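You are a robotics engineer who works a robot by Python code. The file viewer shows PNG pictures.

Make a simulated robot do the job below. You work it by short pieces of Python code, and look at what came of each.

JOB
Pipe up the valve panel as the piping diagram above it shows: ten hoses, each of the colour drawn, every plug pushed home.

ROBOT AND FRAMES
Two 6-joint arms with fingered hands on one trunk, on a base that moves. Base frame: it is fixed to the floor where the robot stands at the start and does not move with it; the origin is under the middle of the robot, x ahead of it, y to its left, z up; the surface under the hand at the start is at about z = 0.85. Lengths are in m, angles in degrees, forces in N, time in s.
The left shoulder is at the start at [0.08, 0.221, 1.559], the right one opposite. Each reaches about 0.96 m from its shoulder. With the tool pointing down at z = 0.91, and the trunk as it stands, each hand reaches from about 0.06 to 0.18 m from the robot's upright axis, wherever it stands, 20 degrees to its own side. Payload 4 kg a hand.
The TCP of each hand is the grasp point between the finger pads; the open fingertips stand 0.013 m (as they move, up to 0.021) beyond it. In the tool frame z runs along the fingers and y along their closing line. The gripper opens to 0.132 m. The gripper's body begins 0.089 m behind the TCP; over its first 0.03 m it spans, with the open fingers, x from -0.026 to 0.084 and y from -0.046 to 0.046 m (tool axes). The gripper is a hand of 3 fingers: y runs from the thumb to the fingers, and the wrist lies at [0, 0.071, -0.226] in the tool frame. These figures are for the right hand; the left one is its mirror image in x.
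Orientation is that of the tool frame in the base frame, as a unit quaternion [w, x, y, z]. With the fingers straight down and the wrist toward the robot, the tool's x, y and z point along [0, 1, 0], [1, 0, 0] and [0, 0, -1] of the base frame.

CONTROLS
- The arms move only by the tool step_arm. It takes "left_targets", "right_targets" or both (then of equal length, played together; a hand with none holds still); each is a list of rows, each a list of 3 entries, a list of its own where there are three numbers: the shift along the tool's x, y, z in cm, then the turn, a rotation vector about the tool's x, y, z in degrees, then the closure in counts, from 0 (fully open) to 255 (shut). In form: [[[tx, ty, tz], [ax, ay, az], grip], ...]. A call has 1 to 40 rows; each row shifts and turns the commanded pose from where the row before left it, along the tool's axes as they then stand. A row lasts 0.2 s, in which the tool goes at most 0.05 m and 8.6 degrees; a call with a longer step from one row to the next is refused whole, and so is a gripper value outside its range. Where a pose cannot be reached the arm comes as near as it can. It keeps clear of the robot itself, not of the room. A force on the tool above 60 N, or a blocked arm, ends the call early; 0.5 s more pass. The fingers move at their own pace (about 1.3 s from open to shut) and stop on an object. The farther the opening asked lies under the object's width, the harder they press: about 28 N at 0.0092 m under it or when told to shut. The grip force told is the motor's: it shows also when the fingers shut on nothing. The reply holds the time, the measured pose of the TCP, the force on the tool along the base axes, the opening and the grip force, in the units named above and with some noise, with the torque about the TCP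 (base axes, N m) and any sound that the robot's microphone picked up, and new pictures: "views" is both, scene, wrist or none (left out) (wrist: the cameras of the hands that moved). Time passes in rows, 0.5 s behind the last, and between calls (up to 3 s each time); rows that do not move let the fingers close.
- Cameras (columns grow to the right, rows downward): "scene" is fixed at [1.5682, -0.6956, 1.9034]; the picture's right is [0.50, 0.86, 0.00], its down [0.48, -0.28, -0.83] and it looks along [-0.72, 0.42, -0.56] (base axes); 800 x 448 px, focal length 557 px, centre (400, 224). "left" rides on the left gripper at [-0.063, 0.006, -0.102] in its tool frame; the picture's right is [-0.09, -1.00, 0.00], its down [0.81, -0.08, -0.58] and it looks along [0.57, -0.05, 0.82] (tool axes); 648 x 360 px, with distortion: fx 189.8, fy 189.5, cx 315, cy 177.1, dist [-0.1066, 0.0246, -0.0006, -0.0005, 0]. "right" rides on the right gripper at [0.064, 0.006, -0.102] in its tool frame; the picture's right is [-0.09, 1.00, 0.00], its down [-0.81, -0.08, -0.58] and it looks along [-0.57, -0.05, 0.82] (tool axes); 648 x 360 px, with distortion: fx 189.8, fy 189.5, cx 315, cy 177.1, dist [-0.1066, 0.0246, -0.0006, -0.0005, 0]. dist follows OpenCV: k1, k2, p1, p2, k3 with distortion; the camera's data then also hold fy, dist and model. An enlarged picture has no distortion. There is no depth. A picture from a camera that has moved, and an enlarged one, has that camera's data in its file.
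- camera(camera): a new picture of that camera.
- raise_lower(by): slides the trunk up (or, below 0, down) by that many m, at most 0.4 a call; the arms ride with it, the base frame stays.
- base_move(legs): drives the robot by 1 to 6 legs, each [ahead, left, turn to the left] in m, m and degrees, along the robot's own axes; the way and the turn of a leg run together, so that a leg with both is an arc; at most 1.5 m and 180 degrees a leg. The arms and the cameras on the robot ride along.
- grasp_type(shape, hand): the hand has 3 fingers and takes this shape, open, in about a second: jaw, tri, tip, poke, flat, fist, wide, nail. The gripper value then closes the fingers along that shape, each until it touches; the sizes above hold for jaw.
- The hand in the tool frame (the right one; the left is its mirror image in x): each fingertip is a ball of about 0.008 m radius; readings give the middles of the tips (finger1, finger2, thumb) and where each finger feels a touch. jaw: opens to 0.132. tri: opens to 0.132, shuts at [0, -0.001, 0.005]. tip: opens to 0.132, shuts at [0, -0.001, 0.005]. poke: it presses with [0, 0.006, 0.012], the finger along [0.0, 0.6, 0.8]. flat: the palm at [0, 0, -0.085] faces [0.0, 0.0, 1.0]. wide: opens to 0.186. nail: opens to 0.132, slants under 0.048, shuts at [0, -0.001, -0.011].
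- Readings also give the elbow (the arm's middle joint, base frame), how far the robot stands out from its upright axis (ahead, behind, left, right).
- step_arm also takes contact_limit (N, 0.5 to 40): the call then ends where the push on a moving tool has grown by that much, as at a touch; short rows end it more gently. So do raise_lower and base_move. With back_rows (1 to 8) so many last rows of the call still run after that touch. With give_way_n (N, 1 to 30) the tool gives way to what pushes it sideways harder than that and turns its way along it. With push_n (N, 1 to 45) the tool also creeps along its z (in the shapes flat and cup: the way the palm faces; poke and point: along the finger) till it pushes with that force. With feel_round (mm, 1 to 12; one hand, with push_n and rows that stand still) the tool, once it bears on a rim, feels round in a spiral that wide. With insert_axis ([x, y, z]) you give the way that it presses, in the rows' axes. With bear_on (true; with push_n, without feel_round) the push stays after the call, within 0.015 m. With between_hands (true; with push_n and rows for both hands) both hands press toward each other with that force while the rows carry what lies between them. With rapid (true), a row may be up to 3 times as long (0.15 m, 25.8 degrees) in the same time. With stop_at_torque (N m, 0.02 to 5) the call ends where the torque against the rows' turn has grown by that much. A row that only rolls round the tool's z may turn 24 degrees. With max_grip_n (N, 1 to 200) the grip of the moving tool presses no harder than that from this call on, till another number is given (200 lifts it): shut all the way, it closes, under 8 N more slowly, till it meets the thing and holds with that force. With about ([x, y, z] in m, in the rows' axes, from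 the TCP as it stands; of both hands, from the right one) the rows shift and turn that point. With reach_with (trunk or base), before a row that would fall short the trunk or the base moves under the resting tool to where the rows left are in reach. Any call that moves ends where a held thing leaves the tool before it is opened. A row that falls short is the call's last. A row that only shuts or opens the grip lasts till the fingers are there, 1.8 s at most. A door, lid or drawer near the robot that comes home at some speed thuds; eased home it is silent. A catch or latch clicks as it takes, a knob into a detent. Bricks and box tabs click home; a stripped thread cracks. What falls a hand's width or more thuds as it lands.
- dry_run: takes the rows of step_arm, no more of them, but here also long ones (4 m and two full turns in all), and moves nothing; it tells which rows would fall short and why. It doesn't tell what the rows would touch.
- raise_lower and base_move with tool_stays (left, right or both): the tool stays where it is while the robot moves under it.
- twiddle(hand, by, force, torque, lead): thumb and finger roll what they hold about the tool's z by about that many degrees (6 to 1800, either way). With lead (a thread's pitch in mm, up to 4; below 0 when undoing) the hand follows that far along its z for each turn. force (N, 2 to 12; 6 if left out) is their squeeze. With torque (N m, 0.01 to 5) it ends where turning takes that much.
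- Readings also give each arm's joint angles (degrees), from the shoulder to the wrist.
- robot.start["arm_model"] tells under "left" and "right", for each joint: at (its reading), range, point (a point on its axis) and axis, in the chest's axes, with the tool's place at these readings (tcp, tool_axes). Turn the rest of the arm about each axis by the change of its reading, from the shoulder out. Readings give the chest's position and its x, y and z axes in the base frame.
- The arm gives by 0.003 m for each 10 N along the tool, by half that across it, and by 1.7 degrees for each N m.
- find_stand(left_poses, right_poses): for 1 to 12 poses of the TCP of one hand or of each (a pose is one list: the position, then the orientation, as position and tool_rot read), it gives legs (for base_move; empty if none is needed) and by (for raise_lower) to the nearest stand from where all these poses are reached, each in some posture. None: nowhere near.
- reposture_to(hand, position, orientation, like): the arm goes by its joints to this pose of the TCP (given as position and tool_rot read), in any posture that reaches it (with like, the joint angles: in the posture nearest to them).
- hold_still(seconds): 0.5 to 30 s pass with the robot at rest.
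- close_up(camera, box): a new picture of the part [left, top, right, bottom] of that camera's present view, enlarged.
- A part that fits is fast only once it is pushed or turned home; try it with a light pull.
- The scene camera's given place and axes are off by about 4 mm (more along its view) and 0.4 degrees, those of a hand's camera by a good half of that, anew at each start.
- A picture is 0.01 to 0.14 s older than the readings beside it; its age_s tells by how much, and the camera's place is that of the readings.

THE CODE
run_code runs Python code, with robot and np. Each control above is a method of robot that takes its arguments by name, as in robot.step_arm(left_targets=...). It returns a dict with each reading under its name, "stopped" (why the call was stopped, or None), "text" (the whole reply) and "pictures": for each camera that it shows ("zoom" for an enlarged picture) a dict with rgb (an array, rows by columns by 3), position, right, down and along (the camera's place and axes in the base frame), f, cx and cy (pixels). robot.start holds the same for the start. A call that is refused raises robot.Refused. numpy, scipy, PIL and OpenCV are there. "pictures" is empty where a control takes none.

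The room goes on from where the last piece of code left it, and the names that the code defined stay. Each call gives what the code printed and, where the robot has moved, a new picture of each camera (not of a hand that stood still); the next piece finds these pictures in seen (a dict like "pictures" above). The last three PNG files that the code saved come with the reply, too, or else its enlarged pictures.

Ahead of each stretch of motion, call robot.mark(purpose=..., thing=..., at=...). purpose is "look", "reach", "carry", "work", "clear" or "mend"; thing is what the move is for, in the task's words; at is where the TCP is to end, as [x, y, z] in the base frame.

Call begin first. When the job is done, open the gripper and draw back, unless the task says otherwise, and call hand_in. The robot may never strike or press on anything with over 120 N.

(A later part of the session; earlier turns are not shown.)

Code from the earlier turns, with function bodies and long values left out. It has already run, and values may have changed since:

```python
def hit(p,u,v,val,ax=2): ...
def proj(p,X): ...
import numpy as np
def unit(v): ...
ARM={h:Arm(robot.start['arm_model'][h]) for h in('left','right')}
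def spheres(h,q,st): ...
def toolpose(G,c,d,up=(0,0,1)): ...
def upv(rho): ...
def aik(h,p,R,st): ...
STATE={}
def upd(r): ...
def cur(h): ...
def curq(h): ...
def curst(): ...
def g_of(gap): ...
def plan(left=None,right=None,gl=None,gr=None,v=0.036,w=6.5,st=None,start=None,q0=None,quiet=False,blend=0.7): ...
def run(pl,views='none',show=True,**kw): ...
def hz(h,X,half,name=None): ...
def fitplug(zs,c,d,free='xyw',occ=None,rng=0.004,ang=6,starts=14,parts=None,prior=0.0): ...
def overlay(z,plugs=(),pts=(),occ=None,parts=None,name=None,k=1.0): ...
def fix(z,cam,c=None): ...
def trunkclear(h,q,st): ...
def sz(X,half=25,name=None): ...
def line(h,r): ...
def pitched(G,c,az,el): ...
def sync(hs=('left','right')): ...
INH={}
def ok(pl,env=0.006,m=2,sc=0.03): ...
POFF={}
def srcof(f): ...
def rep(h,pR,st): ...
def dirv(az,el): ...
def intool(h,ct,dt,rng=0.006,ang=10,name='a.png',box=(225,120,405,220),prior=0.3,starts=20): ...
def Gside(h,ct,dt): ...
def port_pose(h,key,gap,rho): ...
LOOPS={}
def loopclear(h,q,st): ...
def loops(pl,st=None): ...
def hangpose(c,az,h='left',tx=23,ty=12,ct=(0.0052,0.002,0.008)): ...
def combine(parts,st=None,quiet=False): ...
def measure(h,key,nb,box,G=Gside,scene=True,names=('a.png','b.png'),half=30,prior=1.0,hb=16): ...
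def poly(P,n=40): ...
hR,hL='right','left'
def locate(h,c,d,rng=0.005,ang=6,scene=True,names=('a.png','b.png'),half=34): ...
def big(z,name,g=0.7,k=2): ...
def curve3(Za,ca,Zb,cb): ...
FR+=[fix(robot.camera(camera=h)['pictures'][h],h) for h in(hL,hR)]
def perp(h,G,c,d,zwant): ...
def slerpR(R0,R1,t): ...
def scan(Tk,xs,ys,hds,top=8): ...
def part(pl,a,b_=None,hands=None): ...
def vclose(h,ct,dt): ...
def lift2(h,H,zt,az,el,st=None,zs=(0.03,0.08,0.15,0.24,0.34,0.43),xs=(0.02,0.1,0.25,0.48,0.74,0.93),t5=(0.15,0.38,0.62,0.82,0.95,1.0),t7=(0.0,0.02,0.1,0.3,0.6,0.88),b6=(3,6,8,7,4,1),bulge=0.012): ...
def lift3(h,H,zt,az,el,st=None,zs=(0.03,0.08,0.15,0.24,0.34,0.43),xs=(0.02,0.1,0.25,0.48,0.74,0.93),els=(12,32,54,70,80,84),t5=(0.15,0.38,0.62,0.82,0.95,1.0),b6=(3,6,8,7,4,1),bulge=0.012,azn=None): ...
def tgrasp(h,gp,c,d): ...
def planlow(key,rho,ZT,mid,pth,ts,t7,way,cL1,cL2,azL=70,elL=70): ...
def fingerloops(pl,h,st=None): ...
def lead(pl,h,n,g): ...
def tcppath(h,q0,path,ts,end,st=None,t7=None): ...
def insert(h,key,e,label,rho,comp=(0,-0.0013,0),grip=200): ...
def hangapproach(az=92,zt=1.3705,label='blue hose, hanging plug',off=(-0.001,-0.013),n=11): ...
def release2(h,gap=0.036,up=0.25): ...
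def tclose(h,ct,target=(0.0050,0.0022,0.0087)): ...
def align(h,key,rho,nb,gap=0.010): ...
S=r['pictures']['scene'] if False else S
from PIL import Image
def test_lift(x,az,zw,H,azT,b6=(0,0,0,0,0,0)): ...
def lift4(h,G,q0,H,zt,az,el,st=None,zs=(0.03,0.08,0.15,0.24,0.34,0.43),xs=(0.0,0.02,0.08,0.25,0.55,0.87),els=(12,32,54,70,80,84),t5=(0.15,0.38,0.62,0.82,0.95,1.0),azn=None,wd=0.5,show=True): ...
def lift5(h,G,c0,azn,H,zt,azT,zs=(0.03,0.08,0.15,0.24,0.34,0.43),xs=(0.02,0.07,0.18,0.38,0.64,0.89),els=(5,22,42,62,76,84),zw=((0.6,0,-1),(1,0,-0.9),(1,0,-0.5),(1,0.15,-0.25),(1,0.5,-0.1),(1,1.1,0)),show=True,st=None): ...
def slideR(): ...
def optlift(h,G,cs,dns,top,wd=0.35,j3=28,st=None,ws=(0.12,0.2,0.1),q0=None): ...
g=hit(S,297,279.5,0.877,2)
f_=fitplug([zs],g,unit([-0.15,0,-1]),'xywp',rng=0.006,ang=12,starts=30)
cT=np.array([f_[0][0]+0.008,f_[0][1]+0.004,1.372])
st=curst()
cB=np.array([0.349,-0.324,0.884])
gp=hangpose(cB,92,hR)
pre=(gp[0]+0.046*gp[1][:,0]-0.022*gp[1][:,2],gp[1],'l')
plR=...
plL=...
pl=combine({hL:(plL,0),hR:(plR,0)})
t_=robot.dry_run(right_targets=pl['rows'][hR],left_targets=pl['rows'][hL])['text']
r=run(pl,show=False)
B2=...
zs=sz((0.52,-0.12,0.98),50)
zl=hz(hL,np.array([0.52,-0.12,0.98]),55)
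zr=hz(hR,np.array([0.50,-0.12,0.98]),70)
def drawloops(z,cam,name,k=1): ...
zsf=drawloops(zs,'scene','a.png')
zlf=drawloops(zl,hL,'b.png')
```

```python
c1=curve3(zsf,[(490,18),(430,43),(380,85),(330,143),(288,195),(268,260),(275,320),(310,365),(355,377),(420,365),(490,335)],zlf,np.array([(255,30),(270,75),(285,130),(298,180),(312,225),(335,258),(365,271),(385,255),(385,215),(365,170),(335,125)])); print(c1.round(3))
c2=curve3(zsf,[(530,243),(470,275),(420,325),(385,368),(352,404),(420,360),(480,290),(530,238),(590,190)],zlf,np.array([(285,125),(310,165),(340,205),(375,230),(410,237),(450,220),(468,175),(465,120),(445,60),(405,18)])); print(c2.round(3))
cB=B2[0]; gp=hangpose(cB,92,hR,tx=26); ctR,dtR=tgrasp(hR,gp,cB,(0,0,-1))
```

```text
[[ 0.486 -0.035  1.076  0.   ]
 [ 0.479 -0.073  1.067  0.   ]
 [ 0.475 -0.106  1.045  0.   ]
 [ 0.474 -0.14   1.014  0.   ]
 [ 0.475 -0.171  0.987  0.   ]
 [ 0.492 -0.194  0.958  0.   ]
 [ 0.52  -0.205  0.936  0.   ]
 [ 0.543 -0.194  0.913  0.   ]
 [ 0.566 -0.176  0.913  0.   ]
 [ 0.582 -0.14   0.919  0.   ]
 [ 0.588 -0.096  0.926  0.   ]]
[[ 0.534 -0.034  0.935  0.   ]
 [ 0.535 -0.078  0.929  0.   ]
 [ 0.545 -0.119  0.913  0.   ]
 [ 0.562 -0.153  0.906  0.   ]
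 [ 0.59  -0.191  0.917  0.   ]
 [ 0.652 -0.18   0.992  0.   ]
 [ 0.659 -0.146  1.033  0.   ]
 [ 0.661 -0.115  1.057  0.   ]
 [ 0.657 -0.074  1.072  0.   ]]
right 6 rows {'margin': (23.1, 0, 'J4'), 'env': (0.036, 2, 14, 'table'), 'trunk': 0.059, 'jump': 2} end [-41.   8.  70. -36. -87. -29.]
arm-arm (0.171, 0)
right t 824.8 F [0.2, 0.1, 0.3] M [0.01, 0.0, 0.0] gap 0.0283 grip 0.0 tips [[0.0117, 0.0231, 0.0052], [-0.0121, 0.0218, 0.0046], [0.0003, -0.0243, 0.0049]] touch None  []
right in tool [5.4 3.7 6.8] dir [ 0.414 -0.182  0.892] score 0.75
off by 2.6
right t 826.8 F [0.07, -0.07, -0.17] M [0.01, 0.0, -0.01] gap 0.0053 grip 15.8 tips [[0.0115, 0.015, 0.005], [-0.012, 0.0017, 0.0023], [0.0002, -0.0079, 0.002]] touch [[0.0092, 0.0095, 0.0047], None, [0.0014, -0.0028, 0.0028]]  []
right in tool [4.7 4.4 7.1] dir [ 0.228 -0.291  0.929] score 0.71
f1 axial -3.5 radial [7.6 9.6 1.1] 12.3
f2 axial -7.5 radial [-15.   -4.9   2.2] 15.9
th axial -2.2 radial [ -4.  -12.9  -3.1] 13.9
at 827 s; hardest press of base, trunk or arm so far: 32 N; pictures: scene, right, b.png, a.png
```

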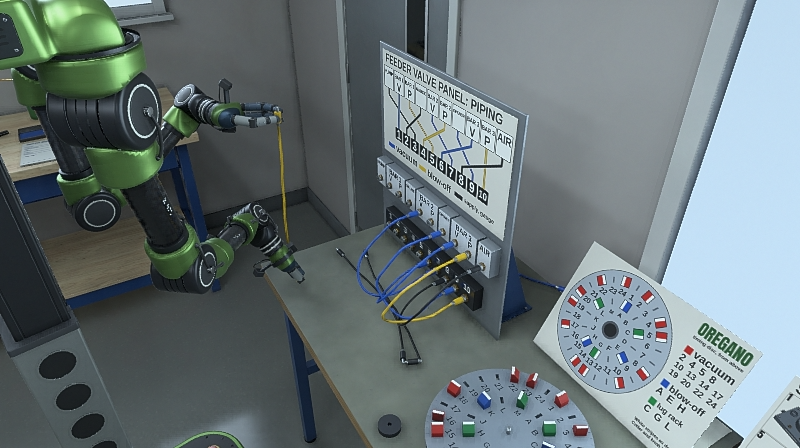

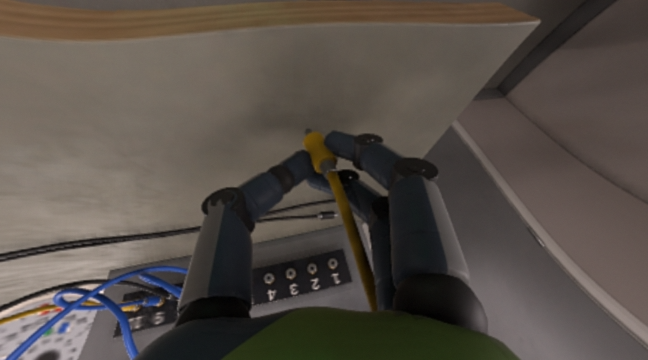

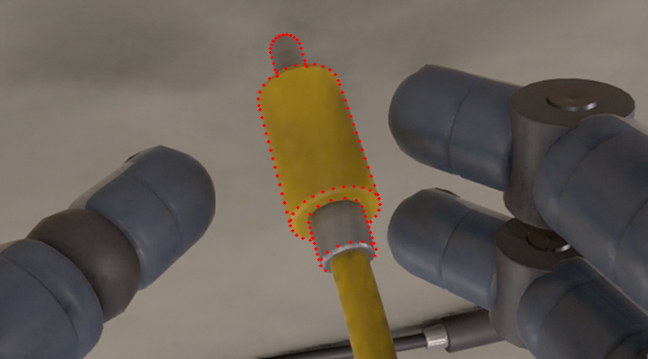

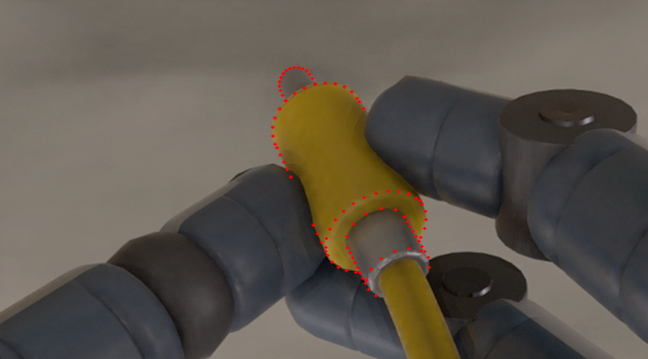

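```python
LOOPS['L6']=poly(np.vstack([[0.483,-0.005,1.074],c1[:,:3],[0.578,-0.04,0.934],[0.577,-0.005,0.934]]),90)
LOOPS['L5']=poly(np.vstack([[0.533,-0.005,0.934],c2[:5,:3],[0.625,-0.197,0.95],c2[5:,:3],[0.651,-0.005,1.074]]),90)
st=curst(); key='L4'; POFF[key]=np.array([-0.0003,0.0003,0.0005]); print(POFF['L5'])
for zt in(1.50,1.46,1.42):
  s=(*st[:3],zt)
  for rho in(55,62,70): 
    a=aik(hR,*port_pose(hR,key,-0.014,rho),s)
    print(zt,rho,rep(hR,port_pose(hR,key,-0.014,rho),s),loopclear(hR,a[0],s) if a else '')
rho=62; ZT=1.44
p1,W2,tL2=planlow(key,rho,ZT,(0.385,-0.225,0.97),[(0.353,-0.322,0.908),(0.361,-0.298,0.94),(0.373,-0.263,0.962)],(0.12,0.42,0.75,1),(0.22,0.55,0.82,1),[(0.40,-0.15,0.952),(0.43,-0.088,0.94),(0.468,-0.064,0.936)],(0.42,-0.28,1.29),(0.48,-0.22,1.265),azL=58,elL=72)
s2=(*curst()[:3],ZT); q0_={h:aik(h,*p1['end'][h],s2)[0] for h in ARM}
p2=plan(right=W2,left=[(*tL2[:2],'l')],st=s2,start=p1['end'],q0=q0_,v=0.022,w=6,blend=1.2,quiet=True); fingerloops(p2,hR,s2)
```

```text
[0.0008 0.0004 0.0006]
1.5 55 none 
1.5 62 none 
1.5 70 none 
1.46 55 [-16, 22, 45, -78, -22, 126] m42/J2 env 0.017 L4 tr 0.19 (0.012, 'L6', 25, 41)
1.46 62 [-17, 23, 42, -81, -25, 124] m39/J2 env 0.015 table tr 0.19 (0.015, 'L6', 25, 41)
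1.46 70 [-17, 25, 38, -86, -29, 122] m35/J2 env 0.009 table tr 0.20 (0.017, 'L5', 0, 6)
1.42 55 [-16, 18, 58, -58, -26, 105] m56/J2 env 0.017 L4 tr 0.17 (0.013, 'L6', 25, 41)
1.42 62 [-17, 19, 56, -62, -28, 103] m54/J2 env 0.015 table tr 0.17 (0.015, 'L6', 25, 41)
1.42 70 [-17, 20, 54, -67, -31, 101] m51/J2 env 0.009 table tr 0.17 (0.017, 'L5', 0, 6)
mid [-45, 17, 34, -88, -49, 151] m21/J5 env 0.050 table tr 0.11 | [-45, 3, 80, -63, -57, 112] m58/J4 env 0.050 table tr 0.06
left [-13, -4, 124, 72, -78, 47] m22/J2 env 0.317 panel tr 0.06 | [-13, 11, 136, 69, -86, 72] m11/J2 env 0.292 table tr 0.13
left 20 rows {'margin': (15.8, 0, 'J2'), 'env': (0.317, 19, 7, 'panel'), 'trunk': 0.055, 'jump': 1} end [-13.  -4. 124.  72. -78.  47.]
right 20 rows {'margin': (21.2, 19, 'J5'), 'env': (0.04, 14, 21, 'table'), 'trunk': 0.049, 'jump': 11} end [-45.  17.  34. -88. -48. 151.]
arm-arm (0.167, 4)
left loops (0.286, 'L6', 0, 20) row 19 [388, 384, 378, 372, 366, 360, 354, 348, 343, 337, 331, 325, 320, 314, 308, 303, 297, 291, 287, 286]
right loops (0.083, 'L6', 0, 37) row 19 [156, 160, 166, 170, 170, 168, 163, 158, 154, 149, 144, 138, 131, 125, 118, 110, 101, 92, 85, 83]
span [442, 436, 427, 418, 409, 401, 392, 383, 375, 366, 358, 350, 342, 334, 327, 320, 314, 309, 305, 304]
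0 [ 0.35  -0.323  0.889] d [ 0.08  0.23 -0.97] hose side [-0.01  0.89  0.45] [-41, 7, 72, -37, -87, -27]
4 [ 0.353 -0.321  0.908] d [-0.04  0.54 -0.84] hose side [0.37 0.64 0.67] [-48, 1, 74, -42, -83, 9]
8 [ 0.358 -0.305  0.93 ] d [-0.11  0.81 -0.58] hose side [0.73 0.27 0.63] [-52, 2, 65, -52, -74, 50]
12 [ 0.366 -0.282  0.95 ] d [-0.1   0.95 -0.29] hose side [ 0.95 -0.05  0.31] [-52, 7, 51, -64, -64, 91]
16 [ 0.378 -0.247  0.966] d [-0.04  1.   -0.06] hose side [ 0.96 -0.2  -0.2 ] [-48, 15, 37, -80, -53, 131]
19 [ 0.385 -0.225  0.97 ] d [-0.  1.  0.] hose side [ 0.86 -0.22 -0.46] [-45, 17, 34, -88, -48, 151]
left 11 rows {'margin': (11.8, 0, 'J2'), 'env': (0.256, 10, 9, 'panel'), 'trunk': 0.132, 'jump': 2} end [-18.  18. 118.  72. -85.  62.]
right 11 rows {'margin': (57.6, 8, 'J2'), 'env': (0.015, 9, 21, 'table'), 'trunk': 0.059, 'jump': 3} end [-19.  14.  60. -66. -30. 107.]
arm-arm (0.122, 0)
left loops (0.223, 'L6', 0, 17) row 10 [284, 278, 271, 263, 256, 249, 242, 236, 229, 224, 223]
right loops (0.018, 'L5', 0, 13) row 10 [80, 70, 60, 56, 52, 48, 42, 35, 31, 22, 18]
span [305, 309, 315, 322, 328, 334, 338, 342, 343, 344, 344]
[[-44, 3, 80, -63, -56, 111], [-36, 8, 71, -65, -47, 111], [-28, 14, 62, -67, -38, 111], [-20, 14, 60, -66, -30, 108]]
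fingers to loops [80, 70, 61, 57, 54, 50, 45, 39, 34, 31, 22, 17]
at 827 s; hardest press of base, trunk or arm so far: 32 N; pictures: none, as the robot has not moved
```

```python
ok(p1); robot.mark(purpose='carry',thing='yellow hose plug to port 5',at=port_pose(hR,key,-0.014,rho)[0].tolist())
r=run(p1,show=False); line(hR,r)
r=upd(robot.raise_lower(by=ZT-curst()[3],tool_stays='both')); line(hR,r); line(hL,r); sync()
c_,d_,s_=intool(hR,ctR,dtR,rng=0.003,ang=10,box=(245,115,385,193),name='c.png'); assert s_>0.4 and d_[0]>0.1
ctR,dtR=c_,d_; INH[hR]=Gside(hR,c_,d_)
way=[(0.40,-0.15,0.952),(0.43,-0.088,0.94),(0.468,-0.064,0.936)]
W2=[(*toolpose(INH[hR],c,(0,1,0),upv(rho)),'l') for c in way]+[(*port_pose(hR,key,0.020,rho),'l')]
p2=plan(right=W2,left=[(*tL2[:2],'l')],v=0.02,w=5,blend=1.2); fingerloops(p2,hR); ok(p2)
r=run(p2,show=False); line(hR,r); line(hL,r); sync()
c_,d_,s_=intool(hR,ctR,dtR,rng=0.003,ang=10,box=(245,115,385,193),name=None); INH[hR]=Gside(hR,c_,d_)
e,e2=measure(hR,key,['L3','L2'],(240,95,400,192))
z=sz((0.48,-0.13,0.98),50,'c.png')
```

```text
right t 831.4 F [-0.3, 0.7, -0.2] M [0.02, 0.02, 0.02] gap 0.004 grip 15.6 tips [[0.0122, 0.0153, 0.0058], [-0.012, 0.0017, 0.0023], [0.0003, -0.0073, 0.002]] touch [[0.009, 0.0106, 0.0046], None, [0.0005, -0.0022, 0.0029]]  []
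right t 834.0 F [0.4, -0.9, -0.1] M [0.0, -0.02, 0.03] gap 0.004 grip 15.4 tips [[0.0119, 0.016, 0.0062], [-0.012, 0.0017, 0.0023], [0.0003, -0.0073, 0.002]] touch [[0.0093, 0.0114, 0.0048], None, [0.0014, -0.0022, 0.003]]  []
left t 834.0 F [-0.8, -0.7, 0.1] M [-0.01, 0.01, -0.03] gap 0.0106 grip 10.1 tips [[-0.0129, 0.0121, 0.0054], [0.0115, 0.0135, 0.0039], [0.0002, -0.0135, 0.0043]] touch [[-0.0107, 0.0052, 0.0046], [0.0119, 0.0071, 0.0036], [0.0007, -0.0071, 0.0036]]  []
right in tool [5.3 5.1 6.6] dir [ 0.181 -0.308  0.934] score 0.82
left 13 rows {'margin': (12.0, 0, 'J2'), 'env': (0.256, 12, 9, 'panel'), 'trunk': 0.133, 'jump': 2} end [-18.  18. 118.  72. -85.  61.]
right 13 rows {'margin': (55.0, 12, 'J2'), 'env': (0.01, 12, 21, 'table'), 'trunk': 0.058, 'jump': 3} end [-18.  15.  57. -73. -26. 113.]
arm-arm (0.123, 0)
fingers to loops [80, 71, 62, 57, 56, 51, 47, 43, 38, 35, 34, 21, 16]
right t 837.2 F [0.0, 0.4, -0.1] M [-0.01, -0.05, -0.01] gap 0.004 grip 15.3 tips [[0.0119, 0.016, 0.0062], [-0.012, 0.0017, 0.0023], [0.0003, -0.0073, 0.002]] touch [[0.0092, 0.0115, 0.0046], None, [0.0013, -0.0015, 0.0026]]  []
left t 837.2 F [0.0, 0.6, -0.8] M [0.0, -0.01, 0.02] gap 0.0106 grip 9.8 tips [[-0.0129, 0.0121, 0.0054], [0.0123, 0.0128, 0.0045], [0.0002, -0.0135, 0.0043]] touch [[-0.0111, 0.0056, 0.0041], [0.0125, 0.0076, 0.0039], [0.0008, -0.0072, 0.004]]  []
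right in tool [5.4 5.1 6.6] dir [ 0.19  -0.305  0.933] score 0.84
[('L4', [1.3, 1.4], np.float64(0.83)), ('L3', [1.3, 1.3], np.float64(0.85)), ('L2', [1.4, 1.1], np.float64(0.63))]
right panel shift mm [1.4 0.3 1.3] rot mrad [ 0.  -0.3 -0. ] sd [0.3 0.6 0.3] rms 0.29
hand : in tool [5.4 5.  6.7] [ 0.192 -0.304  0.933] 0.81 port [1.3 0.3 1.4] 0.77 hole-tip [ 1.8 19.4  1.1] dir [-0.5  0.5]
joint: in tool [5.  5.  7.7] [ 0.201 -0.307  0.93 ] 0.69 scene port 0.71 hole-tip [ 1.3 18.5  1.1] dir [-1.   0.5]
at 837 s; hardest press of base, trunk or arm so far: 32 N; pictures: scene, right, left, b.png, a.png, c.png
```

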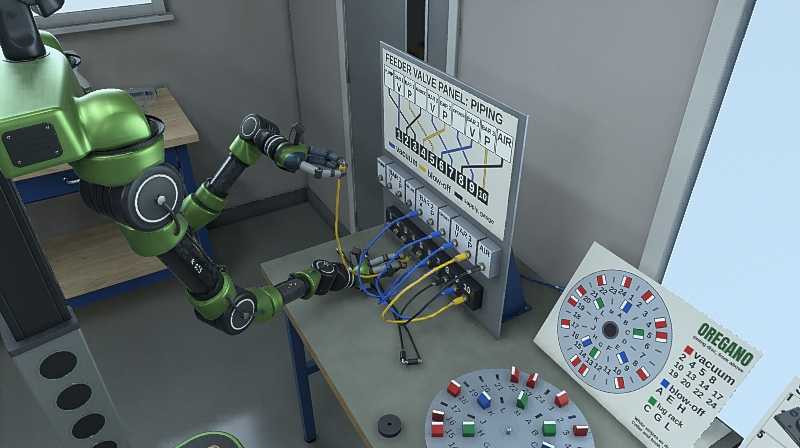

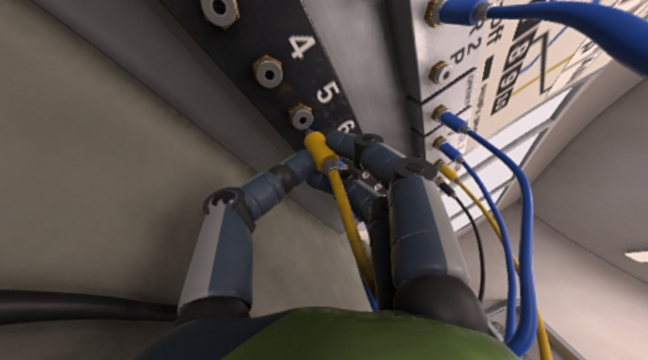

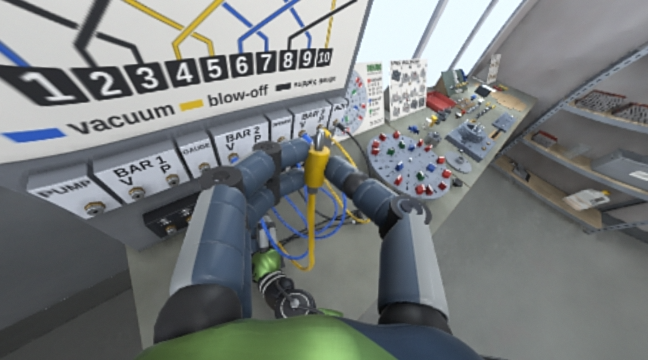

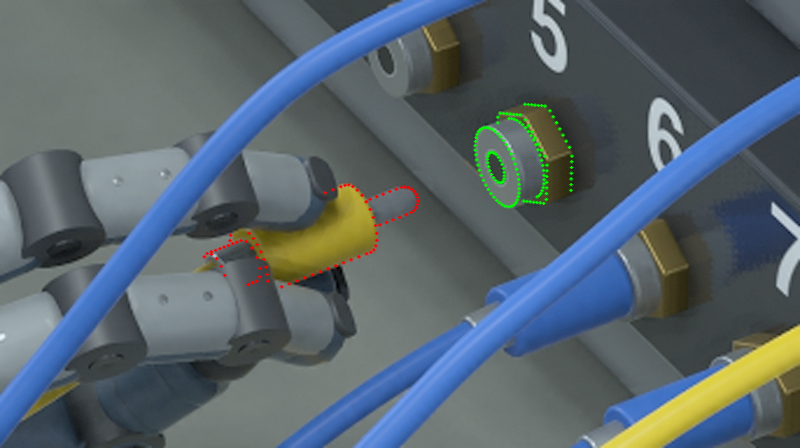

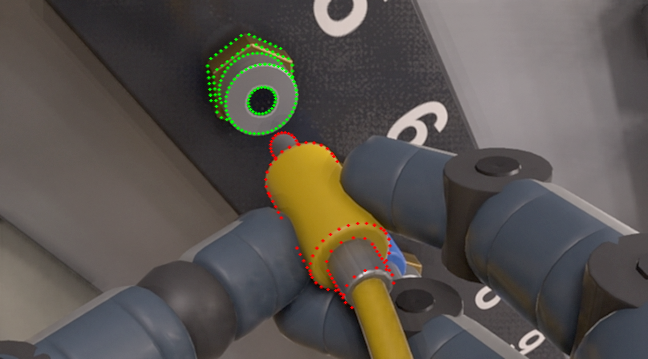

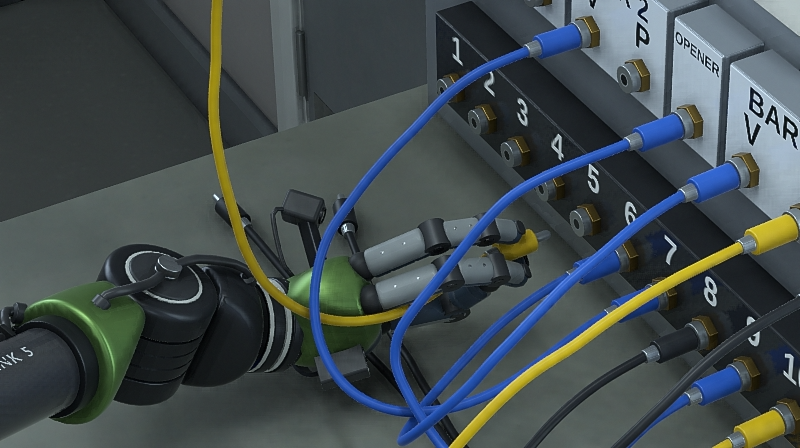

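```python
insert(hR,key,0.35*e+0.65*e2,'yellow hose plug into port 5',rho,comp=(0,-0.001,0),grip=24)
print(STATE['left_grasp_force'])
```

```text
right t 840.0 F [-0.1, 2.9, -0.5] M [0.0, -0.05, -0.05] gap 0.0038 grip 15.5 tips [[0.0119, 0.016, 0.0062], [-0.012, 0.0017, 0.0023], [0.0003, -0.0073, 0.002]] touch [[0.0085, 0.011, 0.0047], None, [0.0001, -0.0015, 0.0034]] stopped in row 11 (right hand): the force on the tool changed by as mu []
moved [ 0.2 24.6  0.4] stem in about 5.8 rows 11
port [0.9 0.  0.8] 0.78 | gap mm 7.7 tilt deg x,z [-0.2  0.4] mouth [-0.1  0.1] score 0.86 in tool [4.8 5.2 8.1]
right t 842.4 F [-0.8, -14.2, 0.9] M [0.17, 0.01, -0.01] gap 0.0053 grip 24.1 tips [[0.0118, 0.0166, 0.0051], [-0.0117, -0.0009, 0.0006], [-0.0004, -0.0042, -0.0004]] touch [[0.0089, 0.0132, 0.0041], None, [0.0004, -0.0001, 0.001]]  ['heard: snap']
moved [-1.5 11.  -2. ] ['heard: snap']
10.0
at 842 s; hardest press of base, trunk or arm so far: 32 N; pictures: scene, right, a.png, b.png
```

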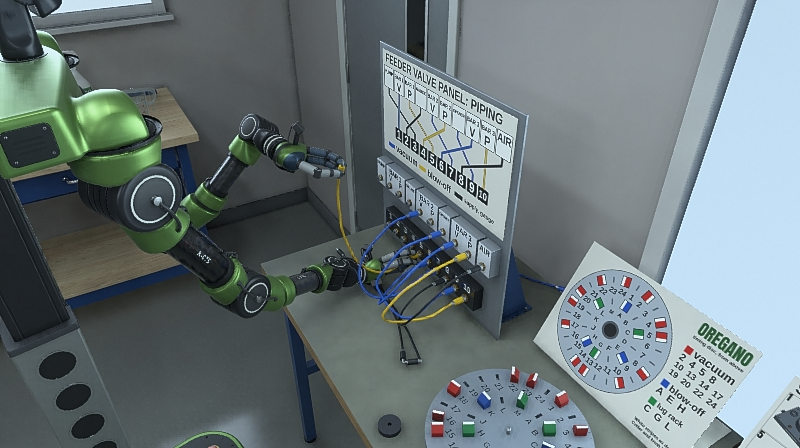

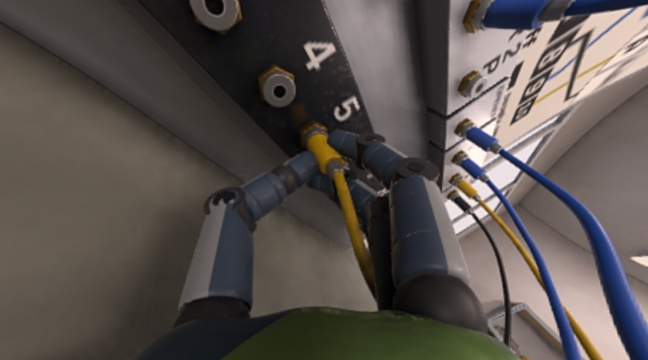

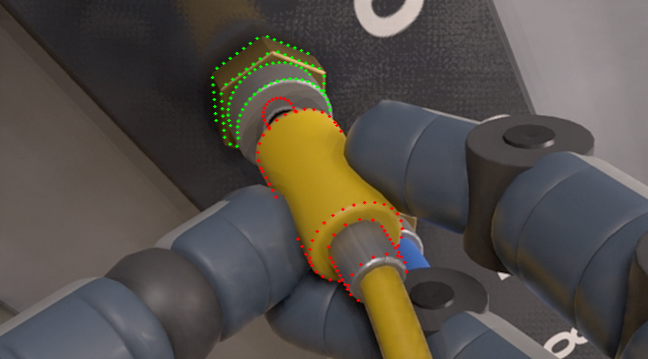

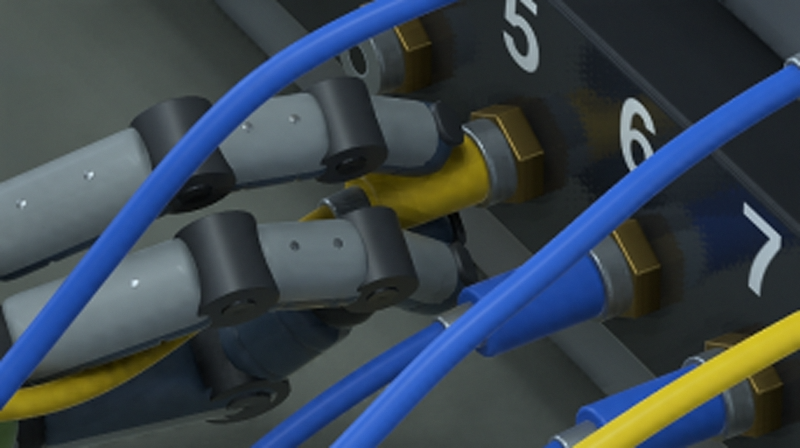

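```python
robot.mark(purpose='clear',thing='yellow hose plug in port 5',at=[0.39,-0.25,0.98])
release2(hR); st=curst(); p,R=cur(hR); xs=R[:,0]
W=[(p+0.028*xs+[-0.004,-0.016,0],R,'l'),(p+[-0.068,-0.055,0.022],R,'l'),(p+[-0.095,-0.12,0.032],R,'l'),(p+[-0.10,-0.2,0.045],R,'l')]
plR=plan(right=W,v=0.03,w=7,blend=1.2); fingerloops(plR,hR); ok(plR)
r=run(plR,show=False); line(hR,r); sync(); z=sz((0.48,-0.15,0.98),50,'b.png')
print(curq(hL).round(),curq(hR).round())
for x in(0.50,0.54):
  for az,el in((270,-50),(270,-35)):
    print(x,az,el,[rep(hL,perp(hL,INH[hL],(x,-0.447,0.828),dirv(az,el),zw),st) for zw in((0.3,0.5,-1),(1,0.5,-0.7))])
```

```text
right t 844.4 F [-0.8, -0.5, -0.5] M [0.0, 0.0, 0.0] gap 0.0365 grip 0.1 tips [[0.012, 0.0259, 0.0049], [-0.0125, 0.0253, 0.0051], [0.0007, -0.0268, 0.0042]] touch None  []
right 11 rows {'margin': (49.6, 0, 'J2'), 'env': (0.019, 0, 14, 'L4'), 'trunk': 0.056, 'jump': 4} end [-44.   1.  83. -64. -54. 110.]
arm-arm (0.087, 10)
fingers to loops [21, 39, 37, 30, 31, 38, 44, 46, 56, 69, 73]
right t 847.2 F [0.0, -0.7, 0.4] M [-0.03, 0.01, -0.01] gap 0.0364 grip 0.1 tips [[0.012, 0.0259, 0.0049], [-0.0125, 0.0253, 0.0051], [0.0007, -0.0268, 0.0042]] touch None  []
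[-18.  18. 119.  71. -85.  62.] [-44.   0.  84. -64. -54. 110.]
0.5 270 -50 ['[-73, -10, 95, -49, -90, -12] m24/J4 env 0.060 table tr 0.06', '[-50, -22, 100, -28, -39, -39] m43/J1 env 0.050 table tr 0.08']
0.5 270 -35 ['[-66, -7, 98, -37, -97, -27] m18/J4 env 0.057 table tr 0.06', '[-45, -19, 104, -10, -56, -55] m43/J2 env 0.050 table tr 0.08']
0.54 270 -50 ['[-76, -5, 90, -48, -93, -10] m22/J4 env 0.060 table tr 0.05', '[-57, -18, 98, -33, -44, -31] m47/J1 env 0.049 table tr 0.07']
0.54 270 -35 ['[-70, -2, 93, -37, -99, -24] m16/J4 env 0.057 table tr 0.04', '[-51, -15, 101, -13, -58, -47] m46/J2 env 0.050 table tr 0.07']
at 847 s; hardest press of base, trunk or arm so far: 32 N; pictures: scene, right, b.png
```

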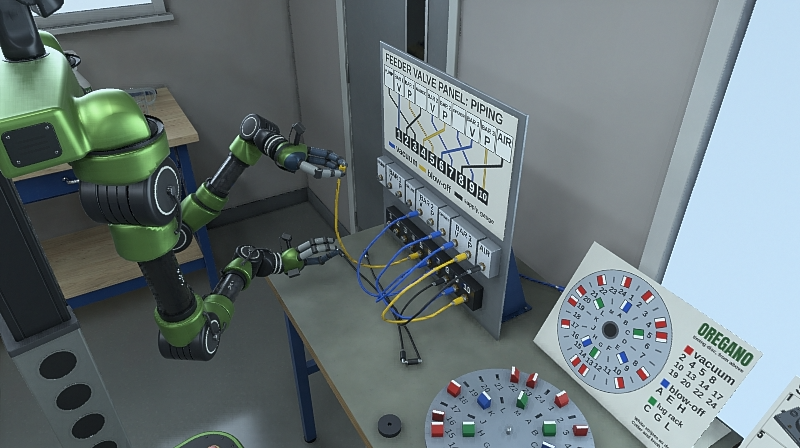

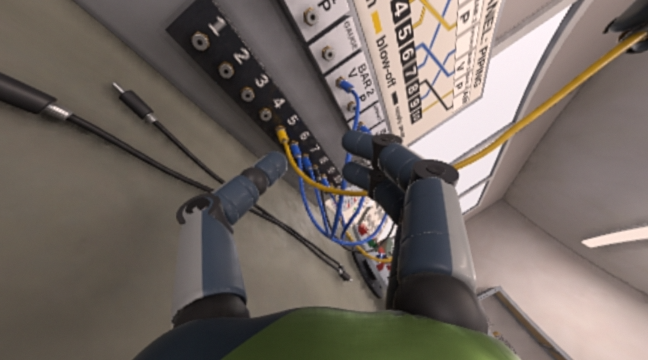

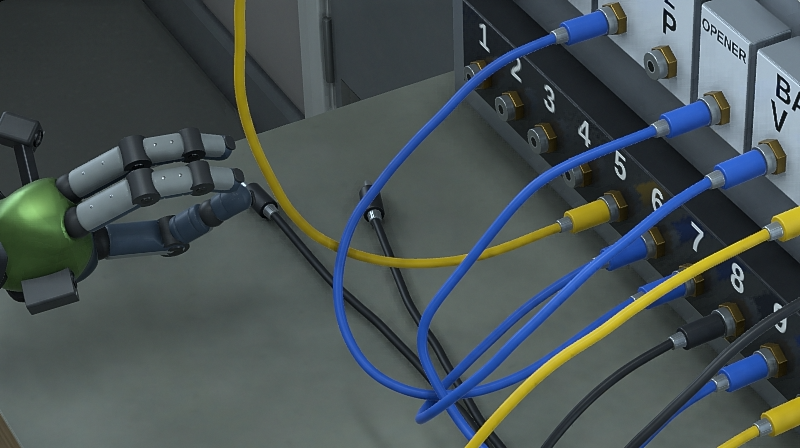

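```python
for i,f_ in enumerate(FR):
    print(i,type(f_), (f_['position'],np.round(f_['along'],2),f_['rgb'].shape,f_['f']) if isinstance(f_,dict) else len(f_))
for i,n_ in zip((0,1,2),('a.png','b.png','c.png')): big(FR[i],n_,0.55,2)
a=ARM[hL]; print(a.p.round(3),a.q0,a.tcp); C_,r_=spheres(hL,curq(hL),curst()); print(len(C_),r_.round(3))
```

```text
0 <class 'dict'> (array([ 0.4276, -0.4781,  0.591 ]), array([ 0.02, -0.12, -0.99]), (360, 648, 3), 189.8)
1 <class 'dict'> (array([ 0.7736, -0.5696,  0.4495]), array([ 0.32,  0.56, -0.77]), (360, 648, 3), 189.8)
2 <class 'dict'> (array([ 0.4273, -0.4771,  0.8703]), array([ 0.02, -0.13, -0.99]), (360, 648, 3), 189.8)
3 <class 'dict'> (array([ 0.7731, -0.5684,  0.73  ]), array([ 0.32,  0.56, -0.76]), (360, 648, 3), 189.8)
[[ 0.074  0.221  0.104]
 [ 0.074  0.221  0.   ]
 [ 0.34   0.221 -0.267]
 [ 0.437  0.221 -0.33 ]
 [ 0.663  0.221 -0.386]
 [ 0.618  0.221 -0.44 ]] [   0.     38.76   37.24    0.   -115.86    0.  ] [ 0.5935  0.2208 -0.6117]
43 [0.008 0.008 0.01  0.01  0.012 0.012 0.014 0.008 0.008 0.01  0.01  0.012 0.012 0.014 0.008 0.011 0.011 0.013 0.013 0.015 0.027 0.027 0.035 0.016 0.042 0.042 0.017 0.011 0.045 0.045 0.046 0.036 0.036
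 0.036 0.048 0.052 0.06  0.06  0.05  0.05  0.05  0.05  0.07 ]
at 847 s; hardest press of base, trunk or arm so far: 32 N; pictures: a.png, b.png, c.png
```

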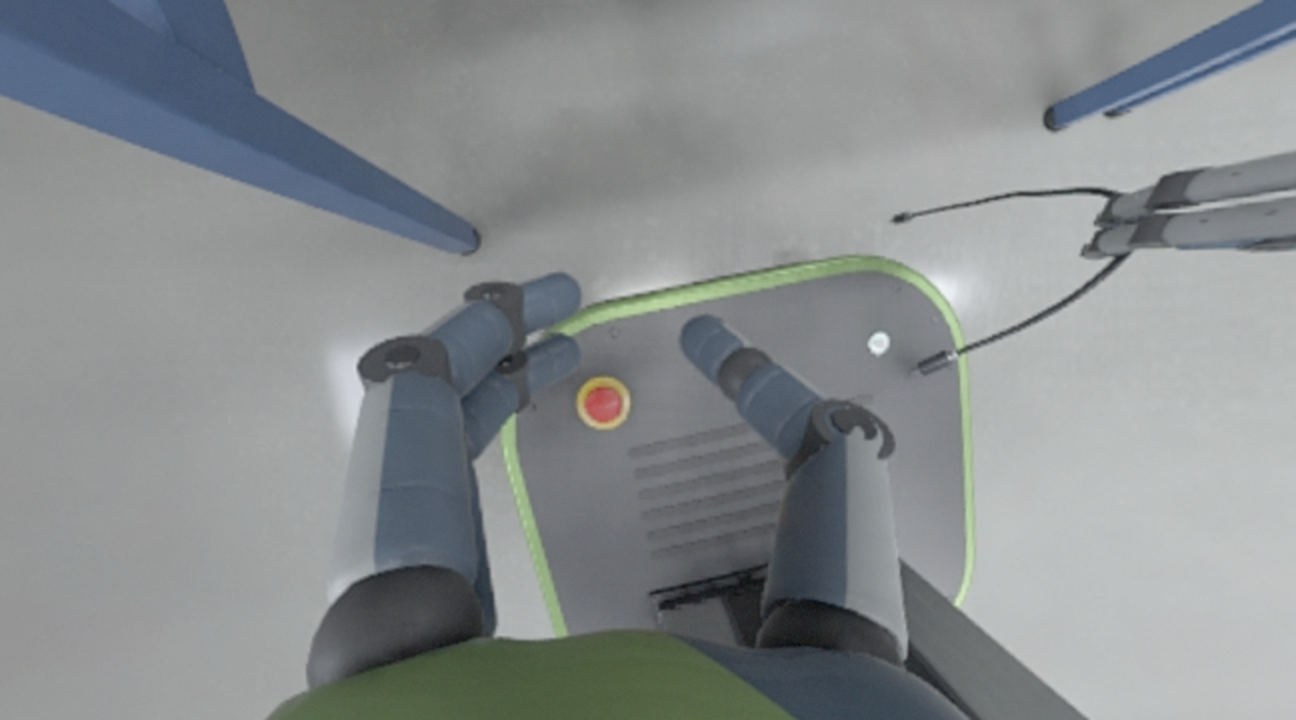

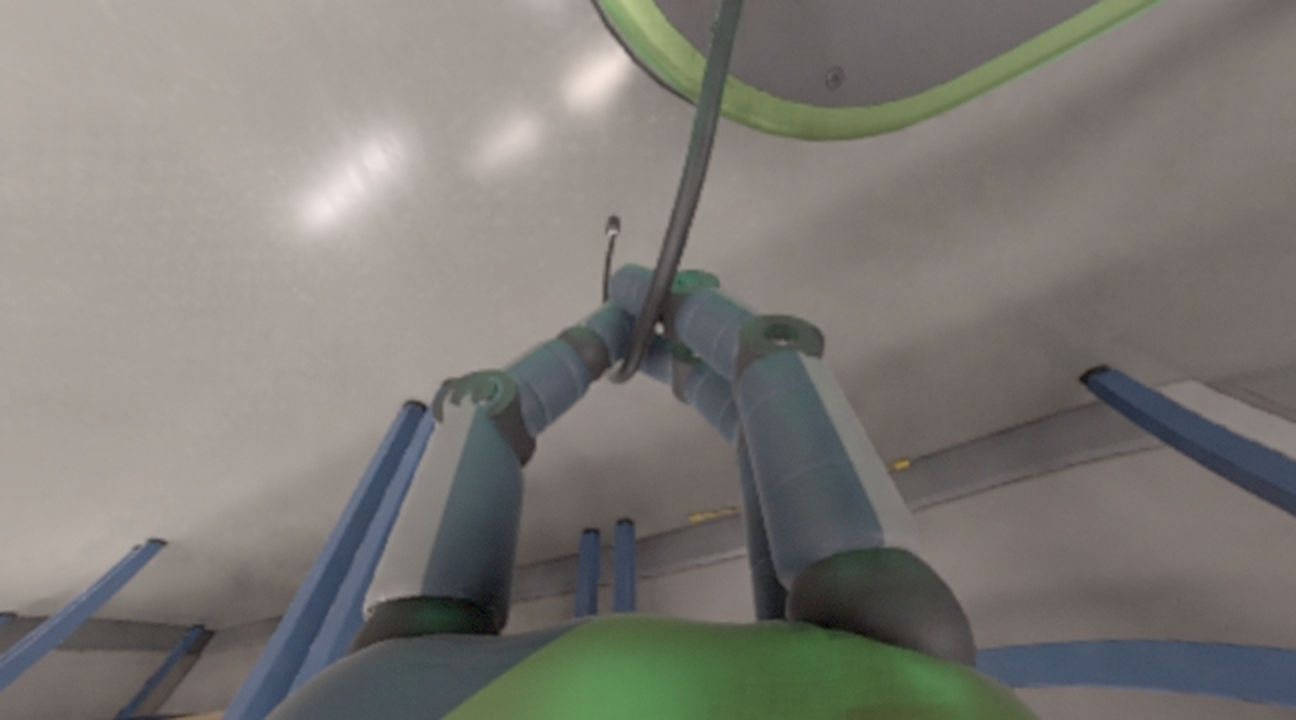

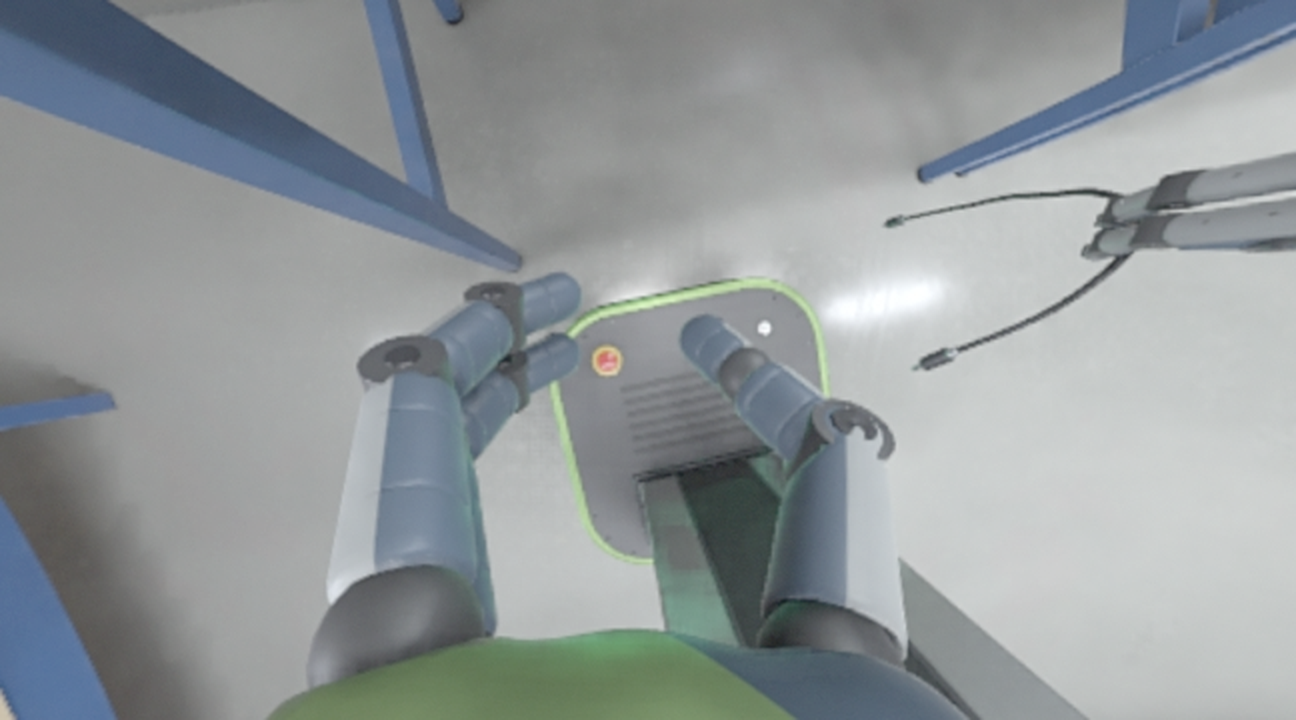

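```python
z=robot.close_up(camera='scene',box=[260,345,440,446])['pictures']['zoom']; big(z,'a.png',0.55,2); ZLEG=z
from PIL import ImageDraw
def crop(P,box,k,name,g=0.55):
    im=Image.fromarray((255*(P['rgb']/255.)**g).astype(np.uint8)).crop(box); im=im.resize((im.width*k,im.height*k),Image.BICUBIC); im.save(name)
crop(FR[2],(100,0,300,150),6,'b.png'); crop(FR[1],(400,150,648,360),5,'c.png')
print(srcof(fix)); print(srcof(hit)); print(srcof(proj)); print(FR[2].keys())
```

```text
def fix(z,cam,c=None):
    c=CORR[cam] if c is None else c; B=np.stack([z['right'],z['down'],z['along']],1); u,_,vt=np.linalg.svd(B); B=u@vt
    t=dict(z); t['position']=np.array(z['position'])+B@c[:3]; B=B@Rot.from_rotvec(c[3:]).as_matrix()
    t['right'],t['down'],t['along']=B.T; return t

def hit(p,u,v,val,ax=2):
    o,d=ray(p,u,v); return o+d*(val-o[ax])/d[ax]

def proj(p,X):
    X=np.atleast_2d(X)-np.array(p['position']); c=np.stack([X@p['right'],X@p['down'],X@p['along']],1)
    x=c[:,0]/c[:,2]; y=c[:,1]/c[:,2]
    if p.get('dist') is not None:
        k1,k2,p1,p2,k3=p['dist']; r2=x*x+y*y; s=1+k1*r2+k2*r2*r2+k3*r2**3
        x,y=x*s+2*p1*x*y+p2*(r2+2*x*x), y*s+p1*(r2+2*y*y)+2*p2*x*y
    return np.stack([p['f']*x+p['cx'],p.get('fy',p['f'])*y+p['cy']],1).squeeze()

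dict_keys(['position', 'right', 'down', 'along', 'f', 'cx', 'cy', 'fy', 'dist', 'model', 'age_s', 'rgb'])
at 847 s; hardest press of base, trunk or arm so far: 32 N; pictures: a.png, b.png, c.png
```

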